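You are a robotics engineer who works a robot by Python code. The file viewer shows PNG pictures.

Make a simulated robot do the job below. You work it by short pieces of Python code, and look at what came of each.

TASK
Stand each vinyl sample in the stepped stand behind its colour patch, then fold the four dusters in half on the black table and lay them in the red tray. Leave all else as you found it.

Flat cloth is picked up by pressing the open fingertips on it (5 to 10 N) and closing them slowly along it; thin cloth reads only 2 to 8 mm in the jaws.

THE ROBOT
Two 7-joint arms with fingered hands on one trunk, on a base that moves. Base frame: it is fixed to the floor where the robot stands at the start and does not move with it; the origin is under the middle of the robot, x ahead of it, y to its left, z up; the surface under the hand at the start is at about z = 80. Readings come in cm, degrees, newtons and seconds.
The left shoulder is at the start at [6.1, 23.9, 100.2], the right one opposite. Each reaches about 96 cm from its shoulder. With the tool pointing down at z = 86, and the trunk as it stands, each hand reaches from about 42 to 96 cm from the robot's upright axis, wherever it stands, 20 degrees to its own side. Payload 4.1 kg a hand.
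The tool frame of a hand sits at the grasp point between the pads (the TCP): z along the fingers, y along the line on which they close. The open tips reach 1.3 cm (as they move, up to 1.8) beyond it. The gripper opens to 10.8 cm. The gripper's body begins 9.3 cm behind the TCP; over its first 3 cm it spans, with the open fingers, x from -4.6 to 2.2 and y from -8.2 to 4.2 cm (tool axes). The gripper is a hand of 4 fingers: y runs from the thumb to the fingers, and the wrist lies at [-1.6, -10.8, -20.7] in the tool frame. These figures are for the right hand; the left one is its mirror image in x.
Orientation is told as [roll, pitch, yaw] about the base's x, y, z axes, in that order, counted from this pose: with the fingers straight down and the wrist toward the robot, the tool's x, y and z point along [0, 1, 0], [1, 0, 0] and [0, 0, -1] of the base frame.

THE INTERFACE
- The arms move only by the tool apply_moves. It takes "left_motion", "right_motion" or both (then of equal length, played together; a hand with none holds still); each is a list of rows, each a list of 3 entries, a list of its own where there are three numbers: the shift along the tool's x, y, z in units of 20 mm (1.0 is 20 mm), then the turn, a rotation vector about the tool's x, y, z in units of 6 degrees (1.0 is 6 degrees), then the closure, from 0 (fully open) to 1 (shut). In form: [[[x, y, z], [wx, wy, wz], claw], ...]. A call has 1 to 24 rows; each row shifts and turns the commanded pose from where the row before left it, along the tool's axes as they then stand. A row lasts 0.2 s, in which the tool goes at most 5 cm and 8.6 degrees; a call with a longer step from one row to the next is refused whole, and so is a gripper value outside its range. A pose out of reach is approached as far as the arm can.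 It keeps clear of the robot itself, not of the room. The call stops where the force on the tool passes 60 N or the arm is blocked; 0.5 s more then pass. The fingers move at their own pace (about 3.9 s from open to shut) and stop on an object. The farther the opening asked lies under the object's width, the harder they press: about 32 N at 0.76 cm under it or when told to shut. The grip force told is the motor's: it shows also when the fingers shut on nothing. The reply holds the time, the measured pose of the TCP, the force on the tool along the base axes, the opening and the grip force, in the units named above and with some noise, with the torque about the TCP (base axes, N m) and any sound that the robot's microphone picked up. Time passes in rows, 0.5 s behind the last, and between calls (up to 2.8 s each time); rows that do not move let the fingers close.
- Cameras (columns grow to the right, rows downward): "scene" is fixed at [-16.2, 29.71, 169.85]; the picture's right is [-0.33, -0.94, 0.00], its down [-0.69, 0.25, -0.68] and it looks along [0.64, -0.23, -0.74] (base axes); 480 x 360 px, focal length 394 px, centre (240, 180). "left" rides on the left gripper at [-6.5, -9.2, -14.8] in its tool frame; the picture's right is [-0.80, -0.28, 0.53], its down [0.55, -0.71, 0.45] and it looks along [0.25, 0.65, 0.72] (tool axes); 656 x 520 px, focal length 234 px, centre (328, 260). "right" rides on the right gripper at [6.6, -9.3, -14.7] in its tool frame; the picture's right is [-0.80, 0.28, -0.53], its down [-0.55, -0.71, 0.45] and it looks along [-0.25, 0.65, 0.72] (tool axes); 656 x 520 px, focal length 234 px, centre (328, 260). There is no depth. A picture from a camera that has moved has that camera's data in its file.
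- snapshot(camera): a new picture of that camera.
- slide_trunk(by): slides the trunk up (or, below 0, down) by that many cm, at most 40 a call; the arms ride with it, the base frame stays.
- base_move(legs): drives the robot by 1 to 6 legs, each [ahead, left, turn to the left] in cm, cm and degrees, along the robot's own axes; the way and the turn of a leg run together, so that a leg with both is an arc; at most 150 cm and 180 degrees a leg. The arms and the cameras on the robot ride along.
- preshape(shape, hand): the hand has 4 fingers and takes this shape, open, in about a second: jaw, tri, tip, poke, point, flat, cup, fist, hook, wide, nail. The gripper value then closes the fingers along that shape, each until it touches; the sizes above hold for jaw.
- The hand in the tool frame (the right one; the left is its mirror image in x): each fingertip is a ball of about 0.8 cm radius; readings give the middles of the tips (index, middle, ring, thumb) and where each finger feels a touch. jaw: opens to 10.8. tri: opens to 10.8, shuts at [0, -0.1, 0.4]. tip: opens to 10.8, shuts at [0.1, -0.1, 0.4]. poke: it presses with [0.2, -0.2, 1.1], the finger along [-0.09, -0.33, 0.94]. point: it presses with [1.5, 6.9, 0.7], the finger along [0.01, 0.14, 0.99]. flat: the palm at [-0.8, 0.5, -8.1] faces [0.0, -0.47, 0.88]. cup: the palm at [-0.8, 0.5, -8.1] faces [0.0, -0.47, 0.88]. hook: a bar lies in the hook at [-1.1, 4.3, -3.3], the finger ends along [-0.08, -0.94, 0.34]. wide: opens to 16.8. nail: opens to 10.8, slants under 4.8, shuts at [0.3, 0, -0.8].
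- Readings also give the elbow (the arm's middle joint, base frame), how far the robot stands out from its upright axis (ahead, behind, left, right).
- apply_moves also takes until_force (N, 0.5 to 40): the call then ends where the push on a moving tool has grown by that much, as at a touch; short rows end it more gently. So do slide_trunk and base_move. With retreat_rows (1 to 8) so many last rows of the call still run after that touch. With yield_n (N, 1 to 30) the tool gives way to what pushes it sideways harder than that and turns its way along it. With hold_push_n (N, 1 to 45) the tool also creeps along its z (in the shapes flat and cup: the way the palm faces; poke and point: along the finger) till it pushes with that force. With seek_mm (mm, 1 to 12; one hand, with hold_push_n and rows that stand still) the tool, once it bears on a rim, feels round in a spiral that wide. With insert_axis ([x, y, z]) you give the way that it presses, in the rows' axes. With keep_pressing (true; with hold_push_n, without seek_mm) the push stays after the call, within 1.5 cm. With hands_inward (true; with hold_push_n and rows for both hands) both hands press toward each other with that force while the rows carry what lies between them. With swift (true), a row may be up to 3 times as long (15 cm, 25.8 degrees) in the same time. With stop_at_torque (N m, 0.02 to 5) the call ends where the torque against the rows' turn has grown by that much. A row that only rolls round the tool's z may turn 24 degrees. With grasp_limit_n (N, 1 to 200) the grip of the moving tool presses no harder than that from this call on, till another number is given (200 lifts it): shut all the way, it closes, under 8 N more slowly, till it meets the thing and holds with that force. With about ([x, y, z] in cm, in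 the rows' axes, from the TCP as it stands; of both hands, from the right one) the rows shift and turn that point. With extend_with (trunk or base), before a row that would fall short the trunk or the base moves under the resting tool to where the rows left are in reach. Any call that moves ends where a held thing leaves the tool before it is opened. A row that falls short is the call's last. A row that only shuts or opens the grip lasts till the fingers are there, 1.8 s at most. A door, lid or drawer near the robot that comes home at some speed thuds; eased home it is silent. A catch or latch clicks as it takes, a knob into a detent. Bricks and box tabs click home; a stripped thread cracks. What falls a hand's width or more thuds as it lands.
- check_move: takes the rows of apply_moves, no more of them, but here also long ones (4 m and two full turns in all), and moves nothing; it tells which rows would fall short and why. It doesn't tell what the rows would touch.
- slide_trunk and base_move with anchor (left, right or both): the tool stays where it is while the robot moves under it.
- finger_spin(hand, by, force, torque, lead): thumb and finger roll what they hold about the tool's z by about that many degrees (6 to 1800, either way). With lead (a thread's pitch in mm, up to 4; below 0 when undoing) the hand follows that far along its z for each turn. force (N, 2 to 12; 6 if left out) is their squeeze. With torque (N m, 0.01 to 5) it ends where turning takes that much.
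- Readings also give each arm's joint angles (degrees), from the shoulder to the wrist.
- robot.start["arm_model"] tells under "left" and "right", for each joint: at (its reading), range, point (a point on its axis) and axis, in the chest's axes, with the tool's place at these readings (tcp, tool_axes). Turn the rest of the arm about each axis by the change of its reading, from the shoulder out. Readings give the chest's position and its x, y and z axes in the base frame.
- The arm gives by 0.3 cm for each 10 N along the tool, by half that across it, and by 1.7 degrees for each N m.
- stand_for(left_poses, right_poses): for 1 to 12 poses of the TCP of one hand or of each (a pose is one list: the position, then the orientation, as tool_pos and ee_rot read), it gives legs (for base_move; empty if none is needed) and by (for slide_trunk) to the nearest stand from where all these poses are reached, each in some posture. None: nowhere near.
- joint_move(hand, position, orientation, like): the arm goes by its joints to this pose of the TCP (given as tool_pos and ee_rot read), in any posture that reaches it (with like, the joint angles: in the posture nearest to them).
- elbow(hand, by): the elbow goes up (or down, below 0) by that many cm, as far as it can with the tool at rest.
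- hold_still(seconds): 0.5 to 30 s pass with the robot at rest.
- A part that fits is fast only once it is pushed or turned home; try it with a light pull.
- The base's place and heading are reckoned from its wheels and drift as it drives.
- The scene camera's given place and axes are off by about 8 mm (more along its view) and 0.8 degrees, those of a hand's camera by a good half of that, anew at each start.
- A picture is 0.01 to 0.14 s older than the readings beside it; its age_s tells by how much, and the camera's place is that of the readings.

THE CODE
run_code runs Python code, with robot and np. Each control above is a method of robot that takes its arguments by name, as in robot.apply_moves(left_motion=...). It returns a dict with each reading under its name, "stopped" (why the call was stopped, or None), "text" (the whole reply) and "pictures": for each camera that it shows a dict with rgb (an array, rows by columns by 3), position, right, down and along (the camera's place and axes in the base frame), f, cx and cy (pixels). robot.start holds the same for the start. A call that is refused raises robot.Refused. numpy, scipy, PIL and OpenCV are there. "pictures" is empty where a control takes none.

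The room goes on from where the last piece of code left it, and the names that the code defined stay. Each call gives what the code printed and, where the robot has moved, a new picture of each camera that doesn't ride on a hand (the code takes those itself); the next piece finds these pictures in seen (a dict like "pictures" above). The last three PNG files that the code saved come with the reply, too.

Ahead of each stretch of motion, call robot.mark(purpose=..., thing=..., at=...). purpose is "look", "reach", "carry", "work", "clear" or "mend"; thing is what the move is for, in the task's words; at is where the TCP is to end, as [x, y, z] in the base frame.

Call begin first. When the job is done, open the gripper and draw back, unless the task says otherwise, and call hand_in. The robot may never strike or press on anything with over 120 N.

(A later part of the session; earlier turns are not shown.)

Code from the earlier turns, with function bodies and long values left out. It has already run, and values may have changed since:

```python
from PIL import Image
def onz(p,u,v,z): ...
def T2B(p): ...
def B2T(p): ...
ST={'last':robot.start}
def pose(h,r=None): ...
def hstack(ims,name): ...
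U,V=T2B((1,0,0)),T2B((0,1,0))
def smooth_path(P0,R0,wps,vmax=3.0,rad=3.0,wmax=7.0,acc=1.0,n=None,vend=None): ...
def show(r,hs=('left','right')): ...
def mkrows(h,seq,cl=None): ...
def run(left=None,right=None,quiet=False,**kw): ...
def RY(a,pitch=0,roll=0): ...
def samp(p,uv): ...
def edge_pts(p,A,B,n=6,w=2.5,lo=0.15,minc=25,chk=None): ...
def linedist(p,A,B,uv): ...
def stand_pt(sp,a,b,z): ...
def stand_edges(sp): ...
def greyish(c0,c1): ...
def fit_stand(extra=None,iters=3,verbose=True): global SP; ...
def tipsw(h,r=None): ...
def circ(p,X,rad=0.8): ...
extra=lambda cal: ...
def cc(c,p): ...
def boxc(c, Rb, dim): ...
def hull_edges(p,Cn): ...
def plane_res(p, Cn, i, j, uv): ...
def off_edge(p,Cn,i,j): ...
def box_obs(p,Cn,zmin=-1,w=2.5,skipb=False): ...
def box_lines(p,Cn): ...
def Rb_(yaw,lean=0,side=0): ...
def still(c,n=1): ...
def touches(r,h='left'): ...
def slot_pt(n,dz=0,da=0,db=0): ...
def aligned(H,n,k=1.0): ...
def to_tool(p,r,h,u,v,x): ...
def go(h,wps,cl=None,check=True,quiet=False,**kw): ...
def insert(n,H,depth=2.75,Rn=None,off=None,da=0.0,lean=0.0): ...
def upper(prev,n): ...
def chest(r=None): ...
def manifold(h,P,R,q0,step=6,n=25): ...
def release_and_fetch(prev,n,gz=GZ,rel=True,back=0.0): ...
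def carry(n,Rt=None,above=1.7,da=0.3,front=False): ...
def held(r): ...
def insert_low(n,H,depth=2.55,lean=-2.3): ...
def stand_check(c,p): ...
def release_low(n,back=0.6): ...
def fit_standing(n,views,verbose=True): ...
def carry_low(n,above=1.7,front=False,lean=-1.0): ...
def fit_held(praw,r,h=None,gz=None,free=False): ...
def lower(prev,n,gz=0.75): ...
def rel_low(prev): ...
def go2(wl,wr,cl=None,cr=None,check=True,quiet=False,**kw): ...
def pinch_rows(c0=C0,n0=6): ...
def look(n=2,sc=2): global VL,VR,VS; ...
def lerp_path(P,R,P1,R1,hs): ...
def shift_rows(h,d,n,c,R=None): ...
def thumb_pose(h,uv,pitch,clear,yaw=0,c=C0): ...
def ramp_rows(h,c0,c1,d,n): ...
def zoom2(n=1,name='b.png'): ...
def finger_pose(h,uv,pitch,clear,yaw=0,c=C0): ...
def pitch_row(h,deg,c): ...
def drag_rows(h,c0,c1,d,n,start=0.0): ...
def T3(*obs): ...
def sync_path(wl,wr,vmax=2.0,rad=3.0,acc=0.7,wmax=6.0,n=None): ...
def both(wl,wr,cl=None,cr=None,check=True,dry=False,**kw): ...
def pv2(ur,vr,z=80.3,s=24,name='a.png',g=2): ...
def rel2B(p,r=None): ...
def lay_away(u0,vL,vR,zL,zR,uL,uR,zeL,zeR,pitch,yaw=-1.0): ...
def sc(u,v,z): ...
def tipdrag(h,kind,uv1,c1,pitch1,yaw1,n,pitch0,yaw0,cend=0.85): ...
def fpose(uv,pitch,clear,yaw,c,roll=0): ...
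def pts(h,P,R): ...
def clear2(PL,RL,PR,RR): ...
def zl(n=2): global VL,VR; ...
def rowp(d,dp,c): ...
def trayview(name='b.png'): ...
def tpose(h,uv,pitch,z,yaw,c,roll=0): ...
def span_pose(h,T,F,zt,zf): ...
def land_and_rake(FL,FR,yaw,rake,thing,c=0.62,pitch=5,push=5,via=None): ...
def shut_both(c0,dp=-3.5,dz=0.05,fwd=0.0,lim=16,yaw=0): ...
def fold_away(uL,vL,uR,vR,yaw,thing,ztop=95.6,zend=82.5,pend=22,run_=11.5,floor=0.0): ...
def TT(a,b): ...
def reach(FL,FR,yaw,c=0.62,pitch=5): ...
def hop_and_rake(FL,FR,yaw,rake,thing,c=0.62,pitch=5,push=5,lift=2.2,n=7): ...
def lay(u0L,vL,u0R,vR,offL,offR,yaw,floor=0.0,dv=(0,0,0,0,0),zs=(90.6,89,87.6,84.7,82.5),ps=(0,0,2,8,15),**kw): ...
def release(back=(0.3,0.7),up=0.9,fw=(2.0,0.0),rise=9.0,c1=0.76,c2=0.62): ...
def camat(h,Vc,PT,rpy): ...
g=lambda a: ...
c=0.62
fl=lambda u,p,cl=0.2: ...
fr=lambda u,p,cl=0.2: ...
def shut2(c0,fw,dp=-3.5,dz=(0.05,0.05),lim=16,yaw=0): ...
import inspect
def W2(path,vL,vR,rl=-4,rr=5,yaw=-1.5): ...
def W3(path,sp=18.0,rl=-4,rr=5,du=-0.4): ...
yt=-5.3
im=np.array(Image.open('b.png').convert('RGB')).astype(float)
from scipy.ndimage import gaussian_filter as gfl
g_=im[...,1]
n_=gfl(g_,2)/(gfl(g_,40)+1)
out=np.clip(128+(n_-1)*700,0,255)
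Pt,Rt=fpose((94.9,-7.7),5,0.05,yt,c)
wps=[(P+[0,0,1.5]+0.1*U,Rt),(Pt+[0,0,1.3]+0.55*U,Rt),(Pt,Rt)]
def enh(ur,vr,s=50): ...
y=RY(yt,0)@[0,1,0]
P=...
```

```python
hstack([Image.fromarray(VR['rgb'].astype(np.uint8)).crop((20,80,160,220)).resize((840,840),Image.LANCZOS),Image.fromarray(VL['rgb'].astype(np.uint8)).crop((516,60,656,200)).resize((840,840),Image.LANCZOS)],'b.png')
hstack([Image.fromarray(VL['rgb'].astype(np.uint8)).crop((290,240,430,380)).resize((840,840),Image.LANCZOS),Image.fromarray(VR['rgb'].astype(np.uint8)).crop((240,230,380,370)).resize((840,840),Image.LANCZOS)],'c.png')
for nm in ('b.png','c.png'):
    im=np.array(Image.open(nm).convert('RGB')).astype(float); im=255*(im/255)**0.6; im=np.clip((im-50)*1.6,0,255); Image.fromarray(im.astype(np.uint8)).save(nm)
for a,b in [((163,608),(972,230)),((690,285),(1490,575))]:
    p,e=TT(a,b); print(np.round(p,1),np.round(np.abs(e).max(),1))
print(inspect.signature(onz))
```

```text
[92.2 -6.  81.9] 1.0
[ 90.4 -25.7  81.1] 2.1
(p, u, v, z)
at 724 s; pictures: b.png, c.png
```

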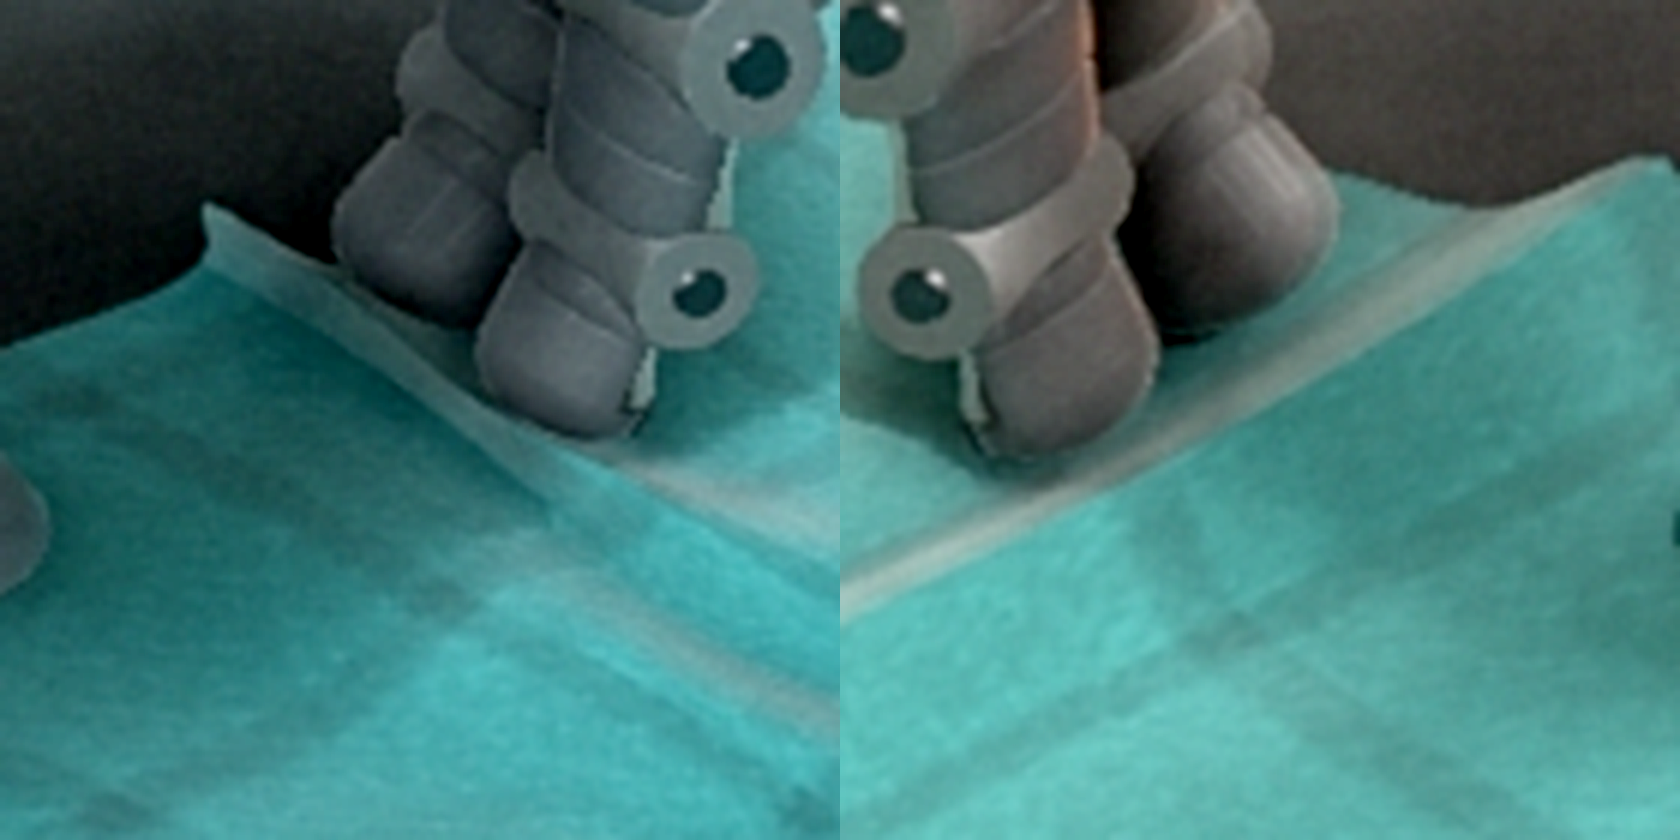

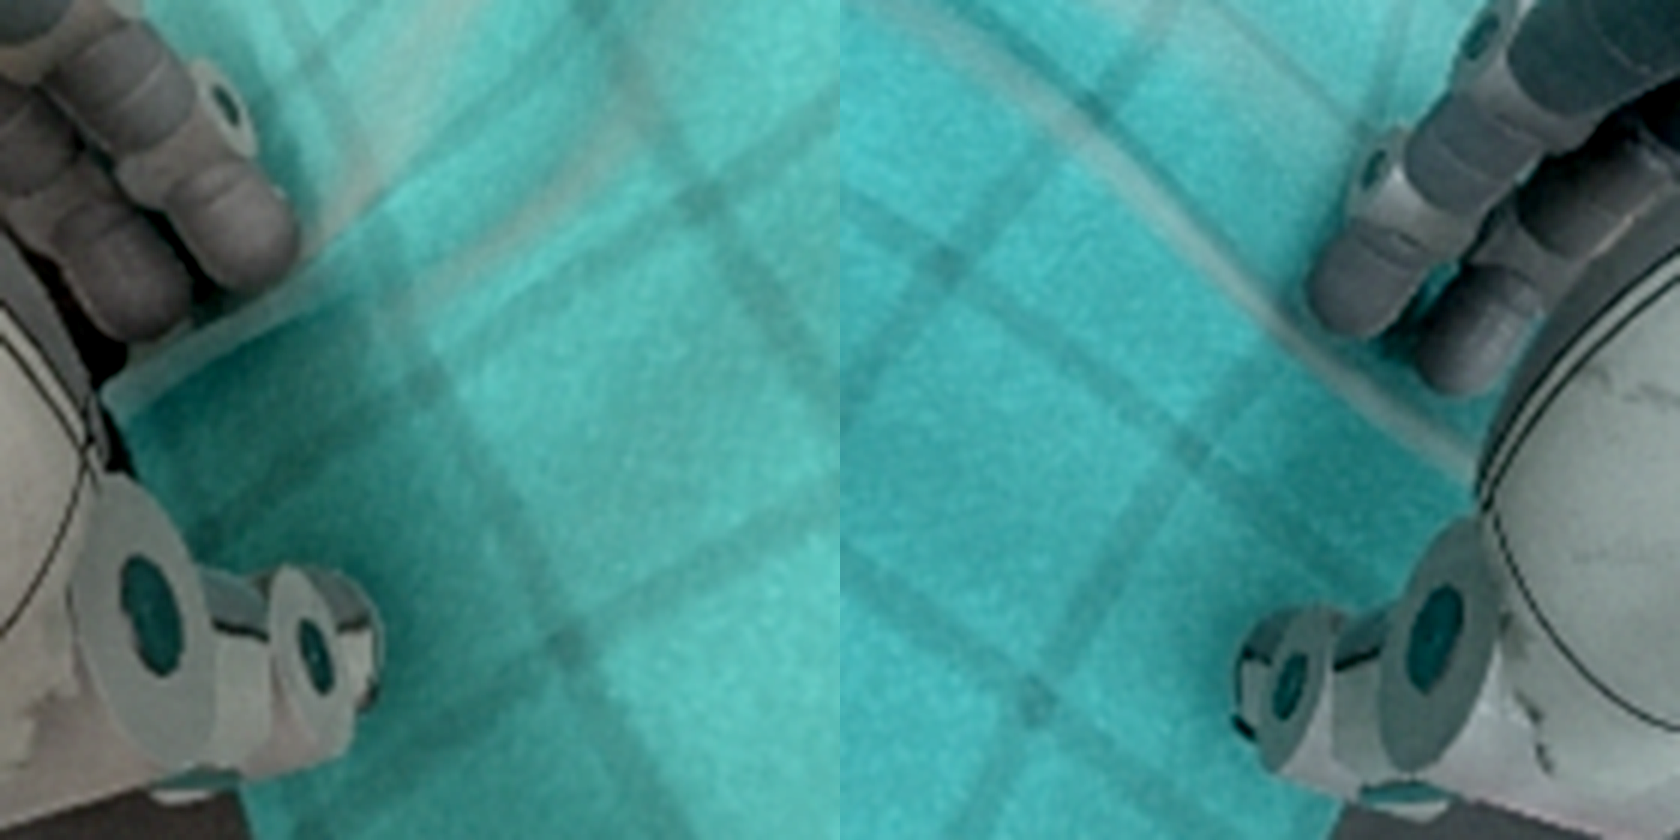

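```python
FL,FR=(95.4,-7.9),(94.4,-27.7)
Pl,Rl=fpose(FL,5,0.15,yt,c);Pr,Rr_=fpose(FR,5,0.15,yt,c)
print(clear2(Pl,Rl,Pr,Rr_))
PL,_=pose('left');PR,_=pose('right')
robot.mark(purpose='work',thing='teal duster',at=[float(x) for x in Pl-1.4*y])
r=both([(PL+[0,0,1.2]+0.35*U,Rl),(Pl+[0,0,1.0],Rl),(Pl,Rl)],[(PR+[0,0,1.2]+0.35*U,Rr_),(Pr+[0,0,1.0],Rr_),(Pr,Rr_)],c,c,vmax=0.9,acc=0.45,rad=0.5)
if r['stopped'] is None:
    r=run(left=still(c,4)+shift_rows('left',-1.4*y,6,c),right=still(c,4)+shift_rows('right',-1.9*y,6,c),hold_push_n=6)
look(4)
enh((84,102),(-32,-3),40)
for h in ('left','right'):
    P,R=pose(h); print(h,[B2T(P+R@np.array(t)).round(1) for t in ST['last'][h+'_fingertips']])
```

```text
(1.1, 'cam', 'cam')
t 726.0 stopped: None
left T [92.52 -7.63 81.56] rot [0.2, 5.4, 7.9] F [0.5, -0.6, 3.4] w 4.03 gf 0.0 q [88, 47, -84, 94, 66, -66, 69]
right T [ 91.58 -27.39  81.57] rot [0.2, 4.9, 7.9] F [-1.4, 0.6, 1.6] w 4.03 gf 0.1 q [90, 41, -77, 71, -109, 70, -124]
t 728.5 stopped: None
left T [91.18 -7.46 81.54] rot [0.2, 5.2, 8.0] F [1.6, 0.0, 3.1] w 4.09 gf 0.0 q [87, 49, -84, 98, 65, -67, 71]
right T [ 89.78 -27.24  81.55] rot [0.2, 4.6, 7.9] F [2.8, 0.8, 2.8] w 3.89 gf 0.2 q [90, 43, -78, 76, -110, 70, -120]
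left [array([93.6, -8.7, 80.9]), array([94.2, -6.7, 80.8]), array([91.2, -4.7, 87.5]), array([88.3, -7. , 81.5])]
right [array([ 92.8, -26.6,  80.9]), array([ 91.9, -28.4,  81. ]), array([ 89.2, -29.9,  87.6]), array([ 86.9, -27.1,  81.5])]
at 729 s; pictures: scene, a.png, b.png
```

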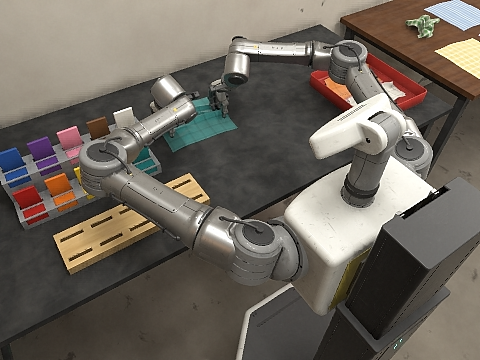

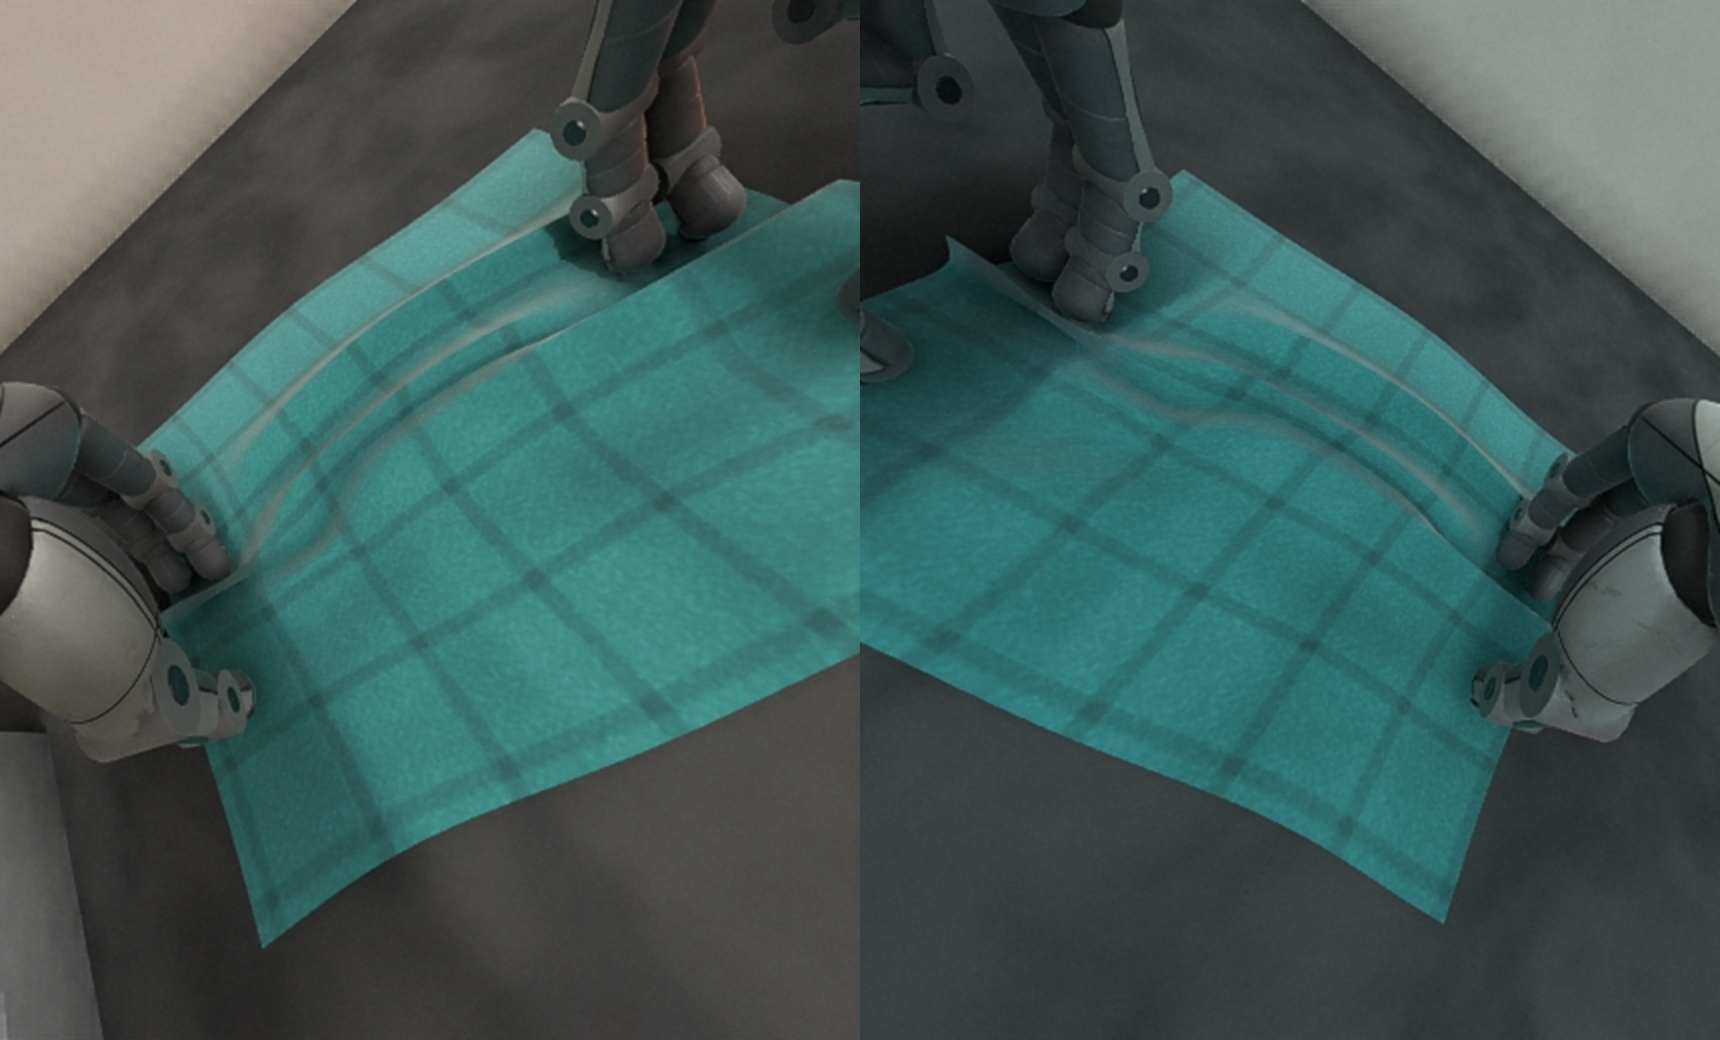

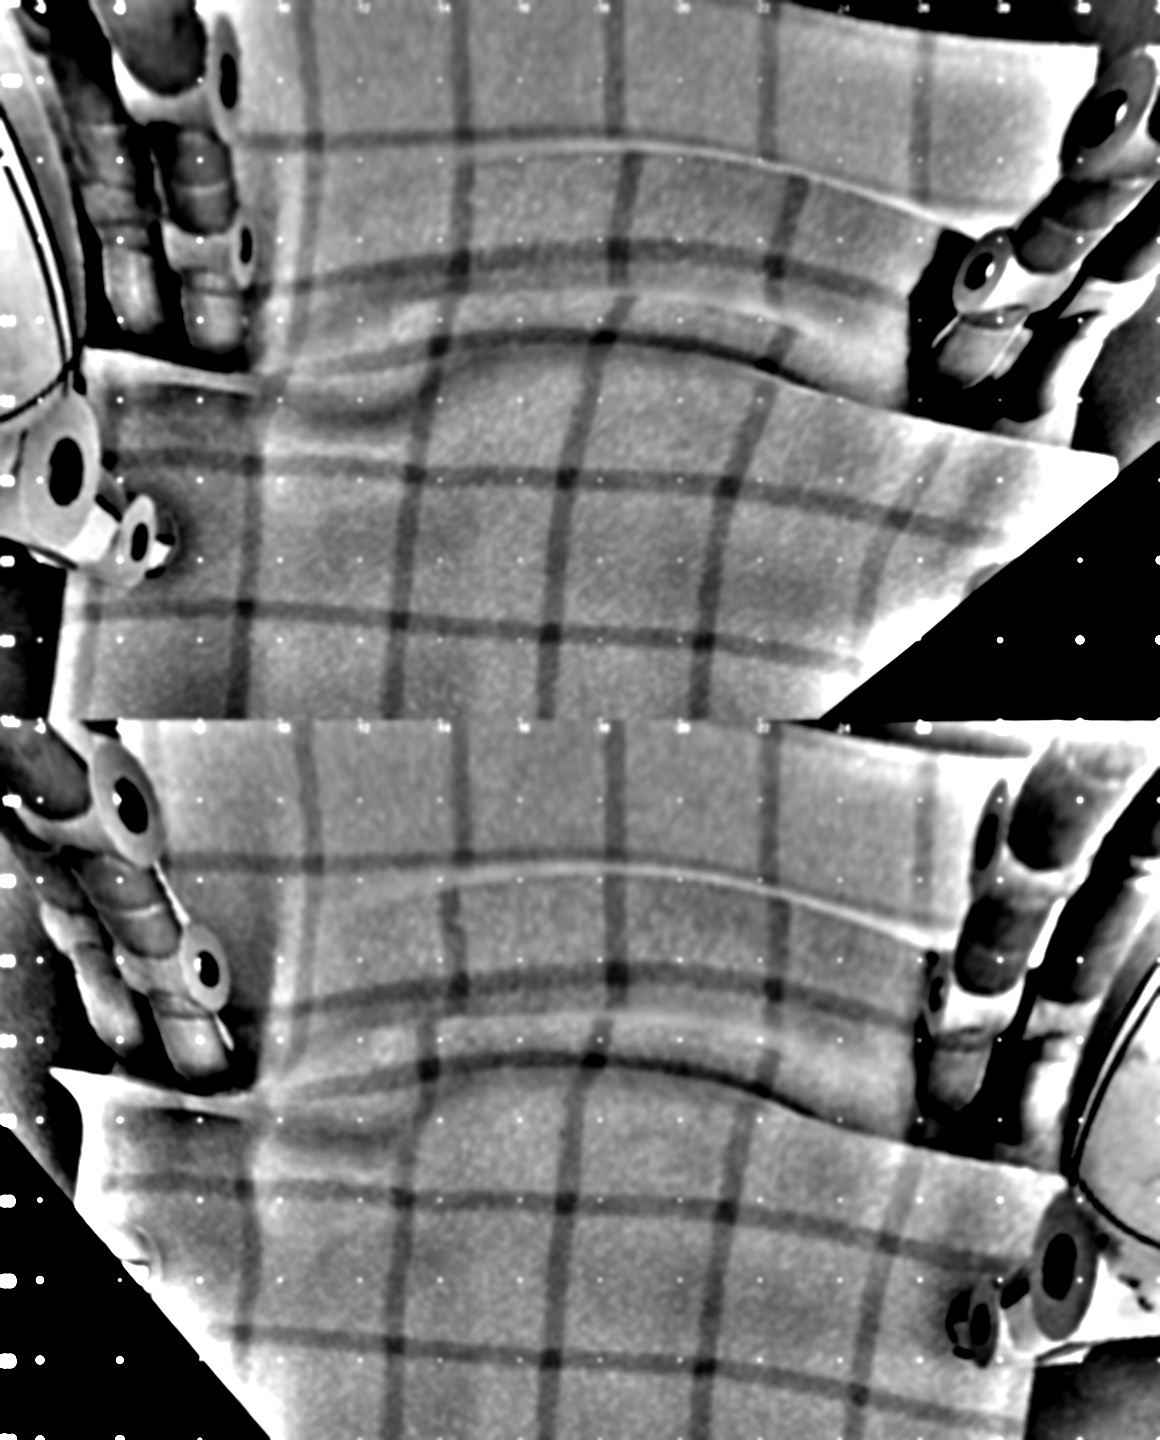

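```python
hstack([Image.fromarray(VR['rgb'].astype(np.uint8)).crop((20,80,160,220)).resize((840,840),Image.LANCZOS),Image.fromarray(VL['rgb'].astype(np.uint8)).crop((496,50,656,210)).resize((840,840),Image.LANCZOS)],'b.png')
hstack([Image.fromarray(VL['rgb'].astype(np.uint8)).crop((290,240,430,380)).resize((840,840),Image.LANCZOS),Image.fromarray(VR['rgb'].astype(np.uint8)).crop((240,220,380,360)).resize((840,840),Image.LANCZOS)],'c.png')
for nm in ('b.png','c.png'):
    im=np.array(Image.open(nm).convert('RGB')).astype(float); im=255*(im/255)**0.6; im=np.clip((im-50)*1.6,0,255); Image.fromarray(im.astype(np.uint8)).save(nm)
for a,b in [((160,612),(947,237)),((688,272),(1478,565)),((447,283),(1478,453))]:
    p,e=TT(a,b); print(np.round(p,1),np.round(np.abs(e).max(),1))
```

```text
[91.8 -6.4 82.7] 1.4
[ 89.7 -24.3  83.4] 2.1
[ 97.9 -23.6  79.5] 0.4
at 729 s; pictures: b.png, c.png
```

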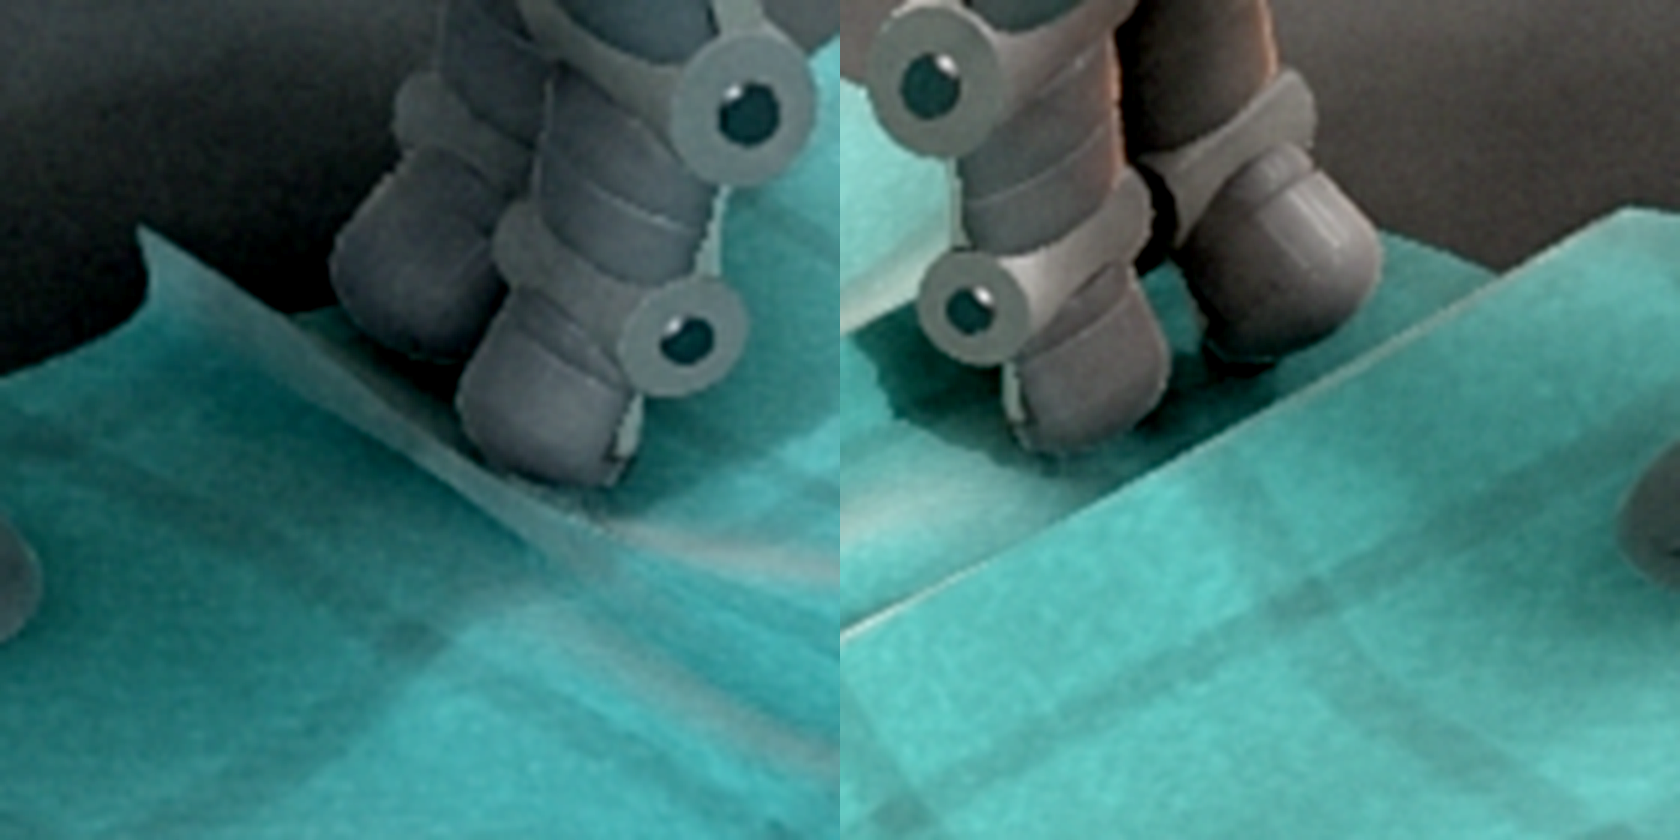

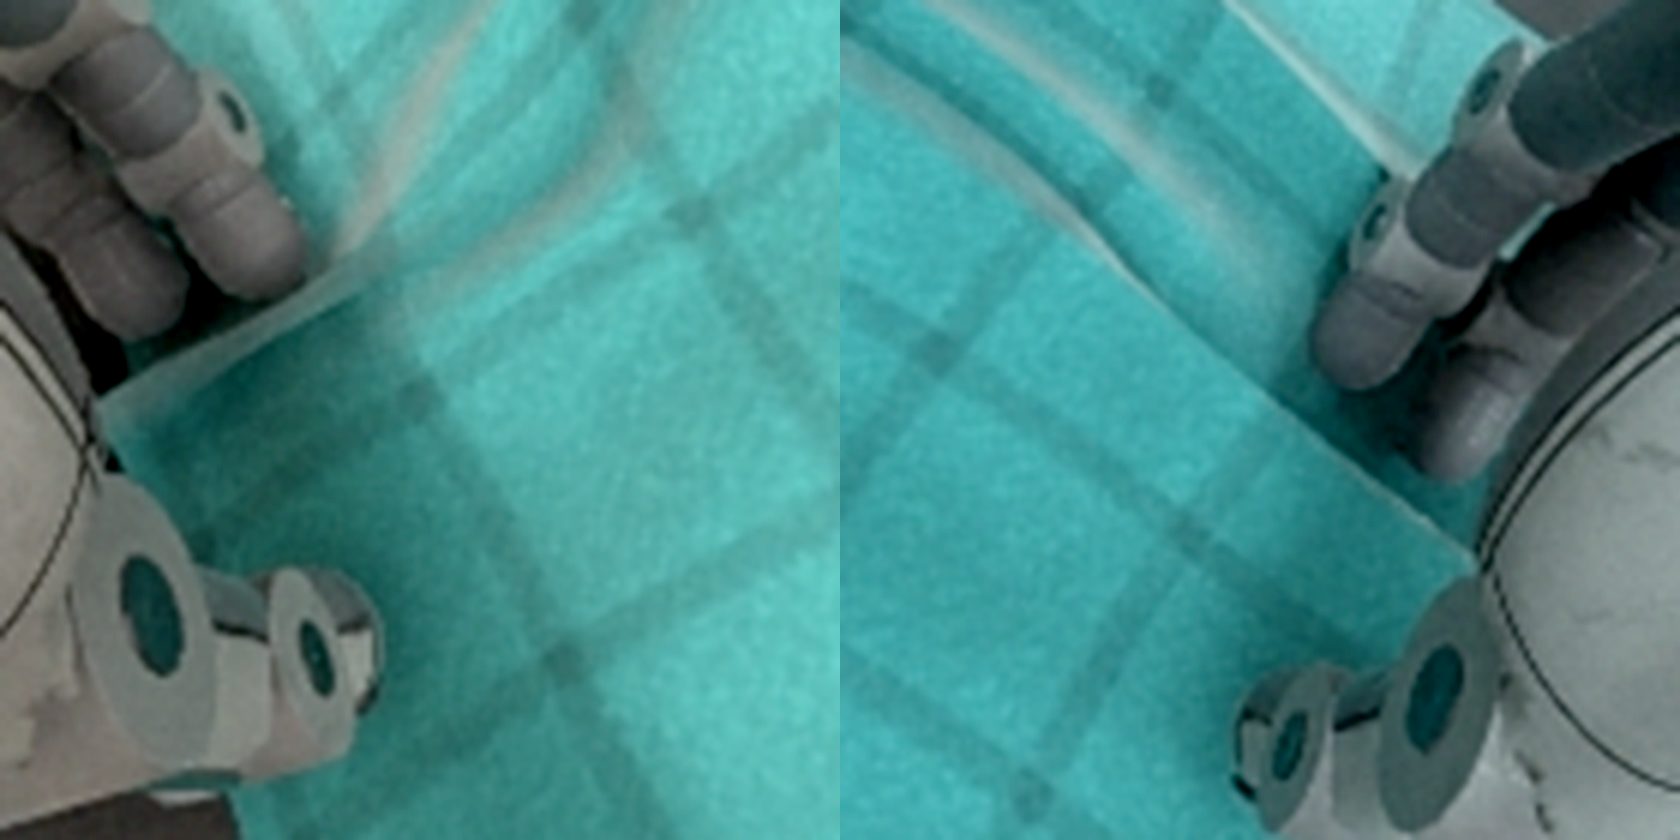

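```python
robot.mark(purpose='work',thing='teal duster',at=[float(x) for x in pose('left')[0]+0.7*y])
r=shut2(c,(0.7,0.3),dz=(0.08,0.08),yaw=yt)
look(3)
```

```text
t 733.2 stopped: None
left T [91.79 -7.5  81.4 ] rot [0.3, 2.3, 8.0] F [0.2, -1.3, -1.3] w 0.59 gf 16.5 q [86, 49, -84, 99, 61, -66, 73]
right T [ 90.01 -27.25  81.45] rot [0.0, 1.8, 7.8] F [0.3, -0.4, 1.7] w 0.46 gf 16.0 q [90, 44, -78, 78, -113, 69, -118]
  | left_mean force: [0.1, -1.36, -1.16]
  | right_mean force: [0.56, -0.36, 1.51]
[[-0.89, 1.12, 0.4], [1.02, 0.7, 0.21], [2.7, -0.39, -7.13], [-0.29, -0.22, 0.02]] [[1.01, 1.0, 0.38], [-0.99, 0.7, 0.21], [-2.66, -0.45, -7.09], [0.21, -0.29, 0.08]]
at 733 s; pictures: scene, a.png
```

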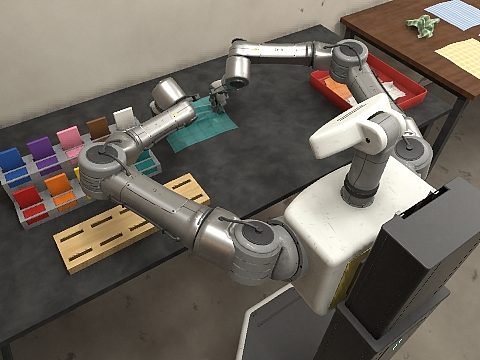

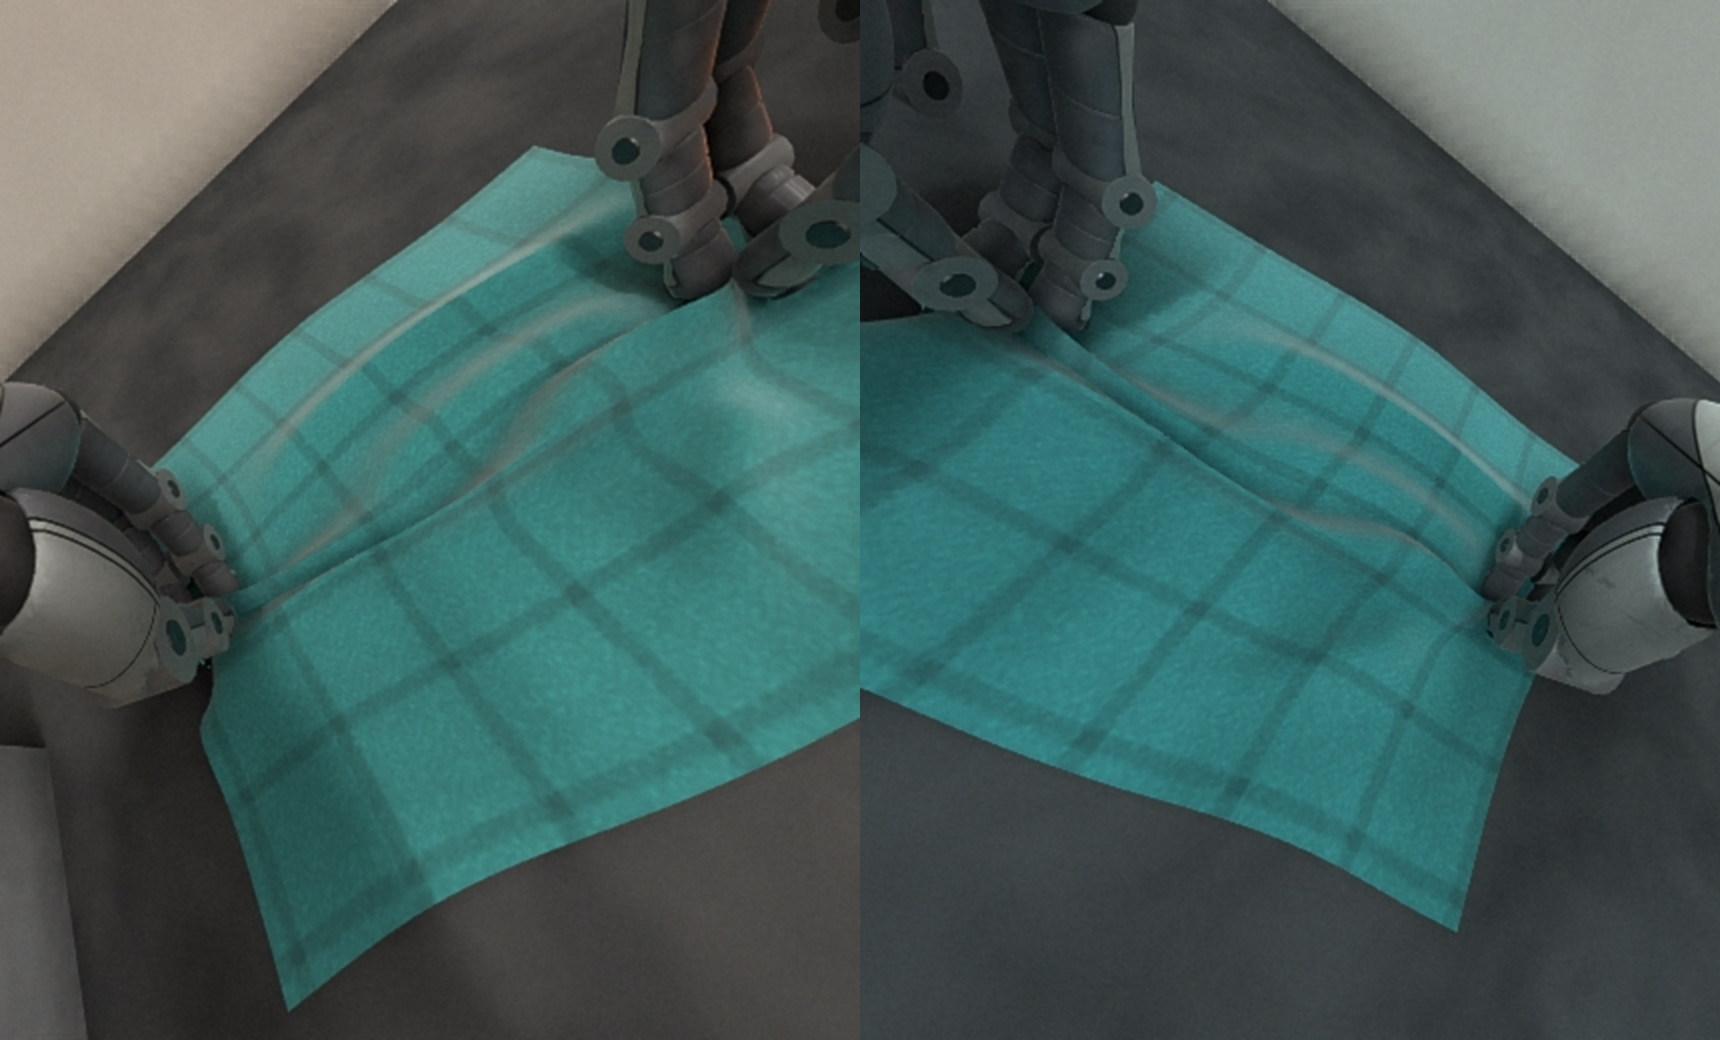

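```python
wl=[(T2B([91.0,-7.5,86.2]),RY(yt,1,-1))];wr=[(T2B([89.2,-27.1,86.2]),RY(yt,1,1))]
robot.mark(purpose='work',thing='teal duster',at=[float(x) for x in wl[0][0]])
r=both(wl,wr,1.0,1.0,vmax=0.9,acc=0.3)
print(r['left_fingertips'],r['right_fingertips'])
look(3)
```

```text
t 735.5 stopped: None
left T [90.98 -7.52 86.13] rot [-1.1, 1.0, 8.0] F [-0.3, 0.3, 1.0] w 0.53 gf 15.8 q [89, 52, -81, 102, 63, -68, 73]
right T [ 89.18 -27.06  86.09] rot [1.1, 0.7, 7.9] F [-0.1, 0.0, -3.0] w 0.1 gf 16.3 q [93, 46, -76, 80, -111, 72, -117]
[[-0.89, 1.12, 0.4], [0.98, 0.65, 0.34], [2.7, -0.39, -7.13], [-0.2, -0.25, 0.14]] [[1.01, 1.0, 0.38], [-1.04, 0.28, 0.01], [-2.66, -0.45, -7.09], [0.37, 0.09, 0.01]]
at 737 s; pictures: scene, a.png
```

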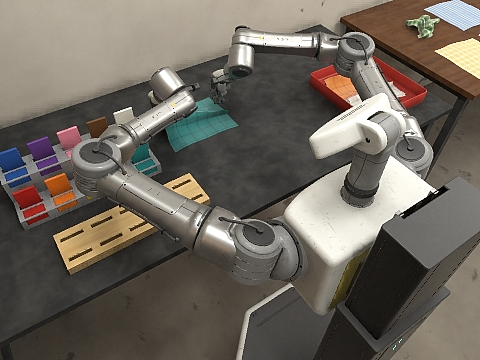

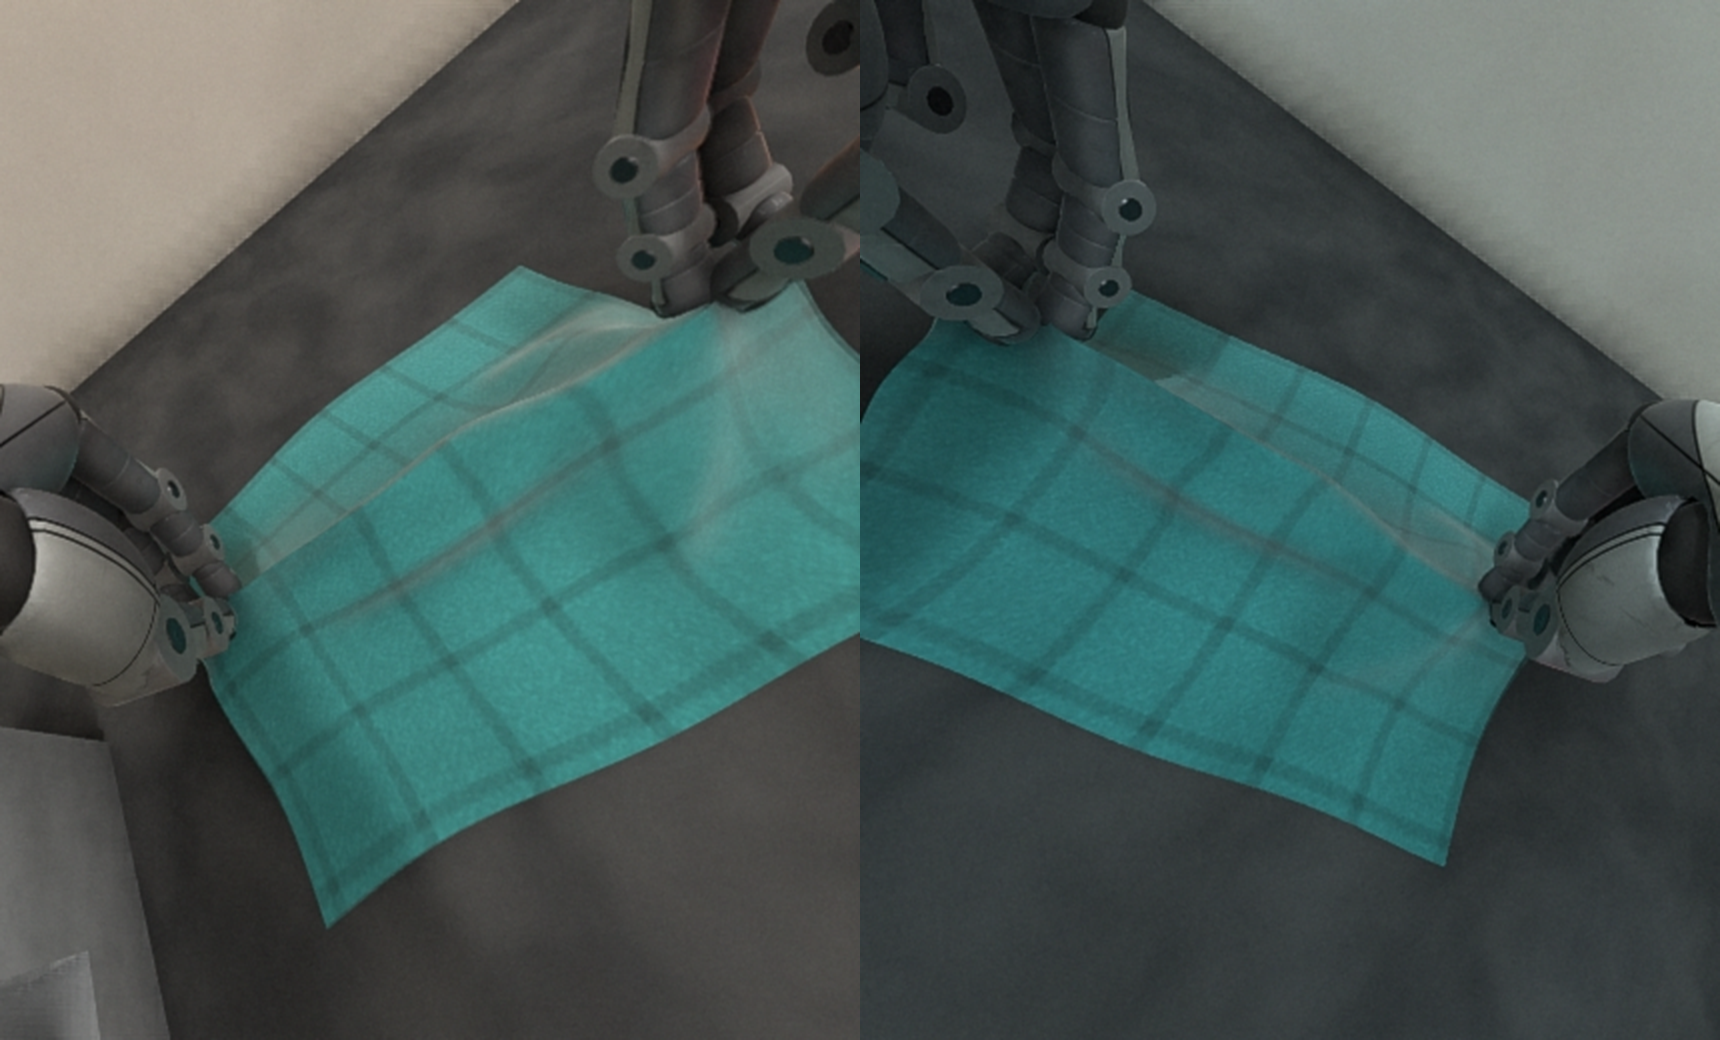

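```python
wl=[(T2B([89.0,-7.7,91.5]),RY(yt,0,-1)),(T2B([83.0,-8.2,96.0]),RY(-3.5,0,-1))]
wr=[(T2B([87.3,-27.2,91.5]),RY(yt,0,1)),(T2B([81.8,-27.75,96.0]),RY(-3.5,0,1))]
print([clear2(*a,*b) for a,b in zip(wl,wr)])
robot.mark(purpose='work',thing='teal duster',at=[float(x) for x in wl[-1][0]])
r=both(wl,wr,1.0,1.0,vmax=1.3,acc=0.35,rad=3)
print(r['left_fingertips'],r['right_fingertips'])
look(3)
```

```text
[(1.3, 'cam', 'cam'), (1.3, 'cam', 'cam')]
t 737.1 stopped: stopped in row 1 (right hand): the held thing left the tool; the commanded pose is now the measured one
left T [90.93 -7.54 86.31] rot [-1.1, 1.1, 8.0] F [-0.3, -0.1, 0.3] w 0.53 gf 16.2 q [90, 52, -82, 102, 64, -67, 73]
right T [ 89.1  -27.08  86.32] rot [1.1, 0.7, 7.9] F [-1.5, 0.2, -3.3] w 0.0 gf 3.3 q [93, 46, -76, 81, -110, 72, -117]
  | stopped in row 1 (right hand): the held thing left the tool; the commanded pose is now the measured one
[[-0.89, 1.12, 0.4], [0.98, 0.65, 0.34], [2.7, -0.39, -7.13], [-0.2, -0.25, 0.14]] [[1.04, 1.03, 0.48], [-1.03, 0.02, 0.13], [-2.69, -0.32, -7.23], [0.28, 0.32, 0.03]]
at 737 s; pictures: scene, a.png
```

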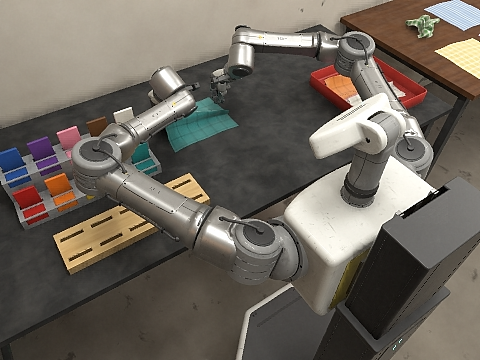

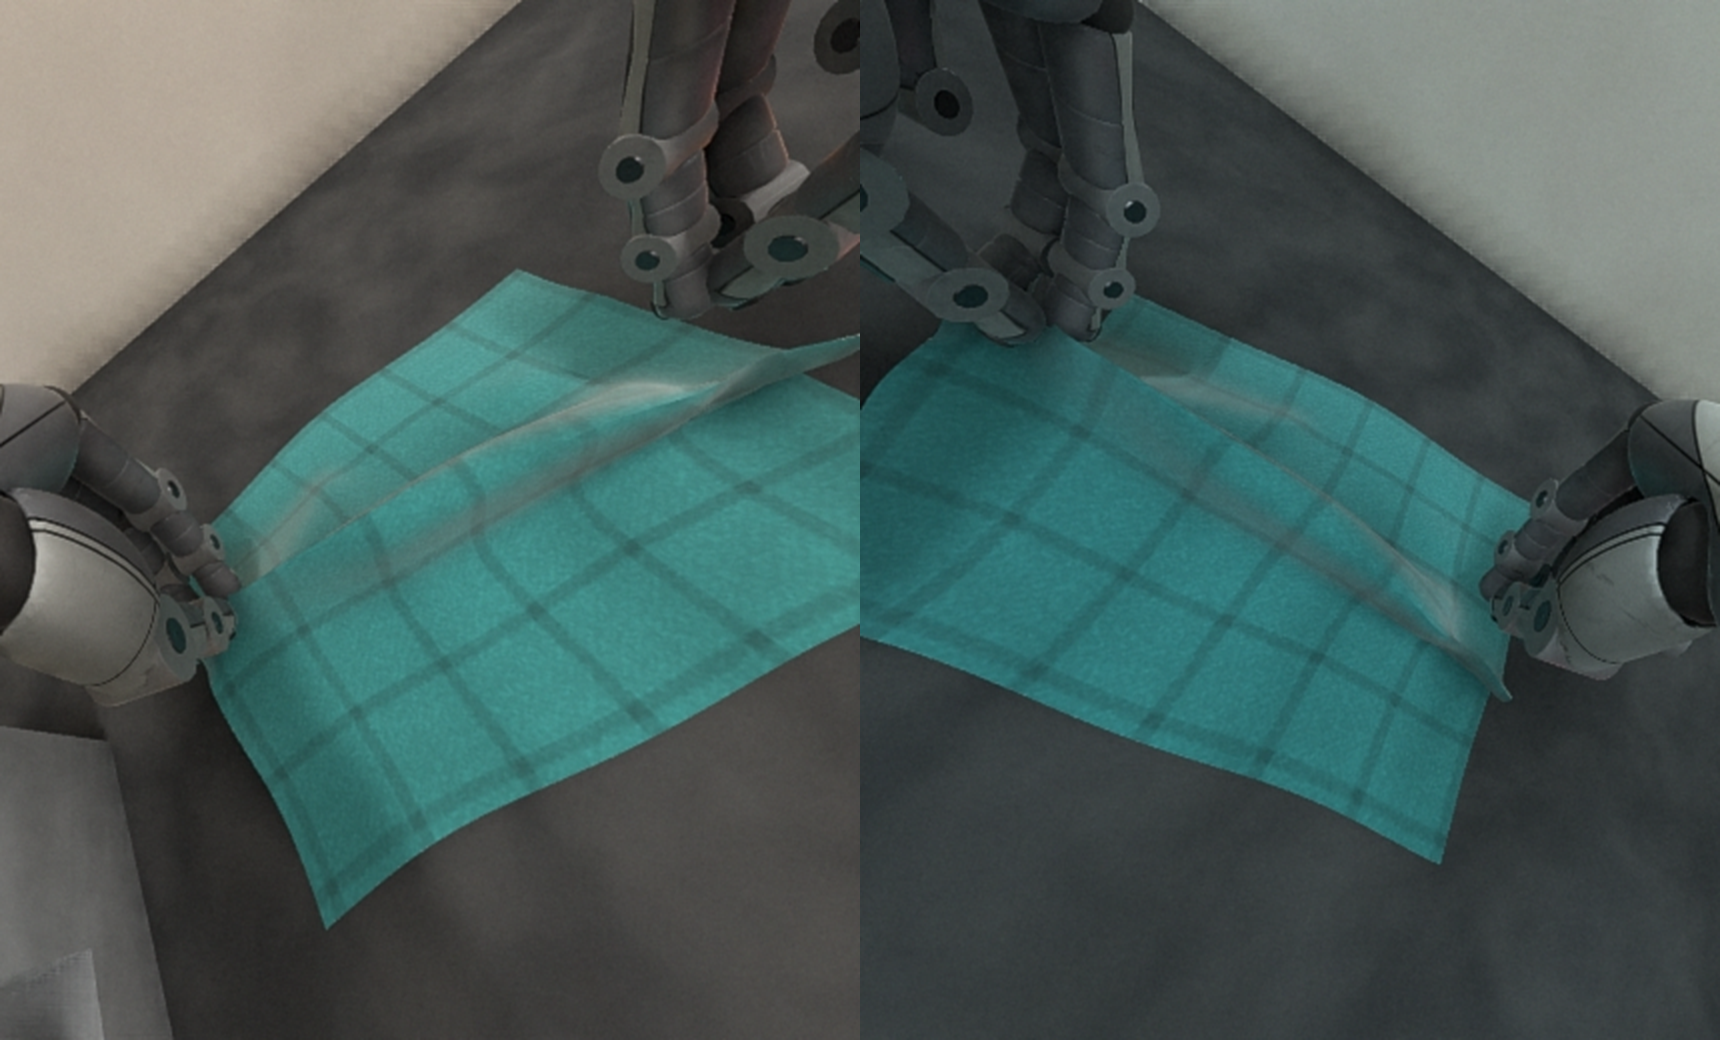

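```python
look(5)
hstack([Image.fromarray(VL['rgb'].astype(np.uint8)).crop((476,120,656,300)).resize((900,900),Image.LANCZOS),Image.fromarray(VR['rgb'].astype(np.uint8)).crop((190,230,370,410)).resize((900,900),Image.LANCZOS)],'c.png')
im=np.array(Image.open('c.png').convert('RGB')).astype(float); im=255*(im/255)**0.6; im=np.clip((im-60)*1.9,0,255); Image.fromarray(im.astype(np.uint8)).save('c.png')
pv2((78,104),(-34,-2),z=80.3,s=30,name='b.png')
```

```text
at 737 s; pictures: a.png, c.png, b.png
```

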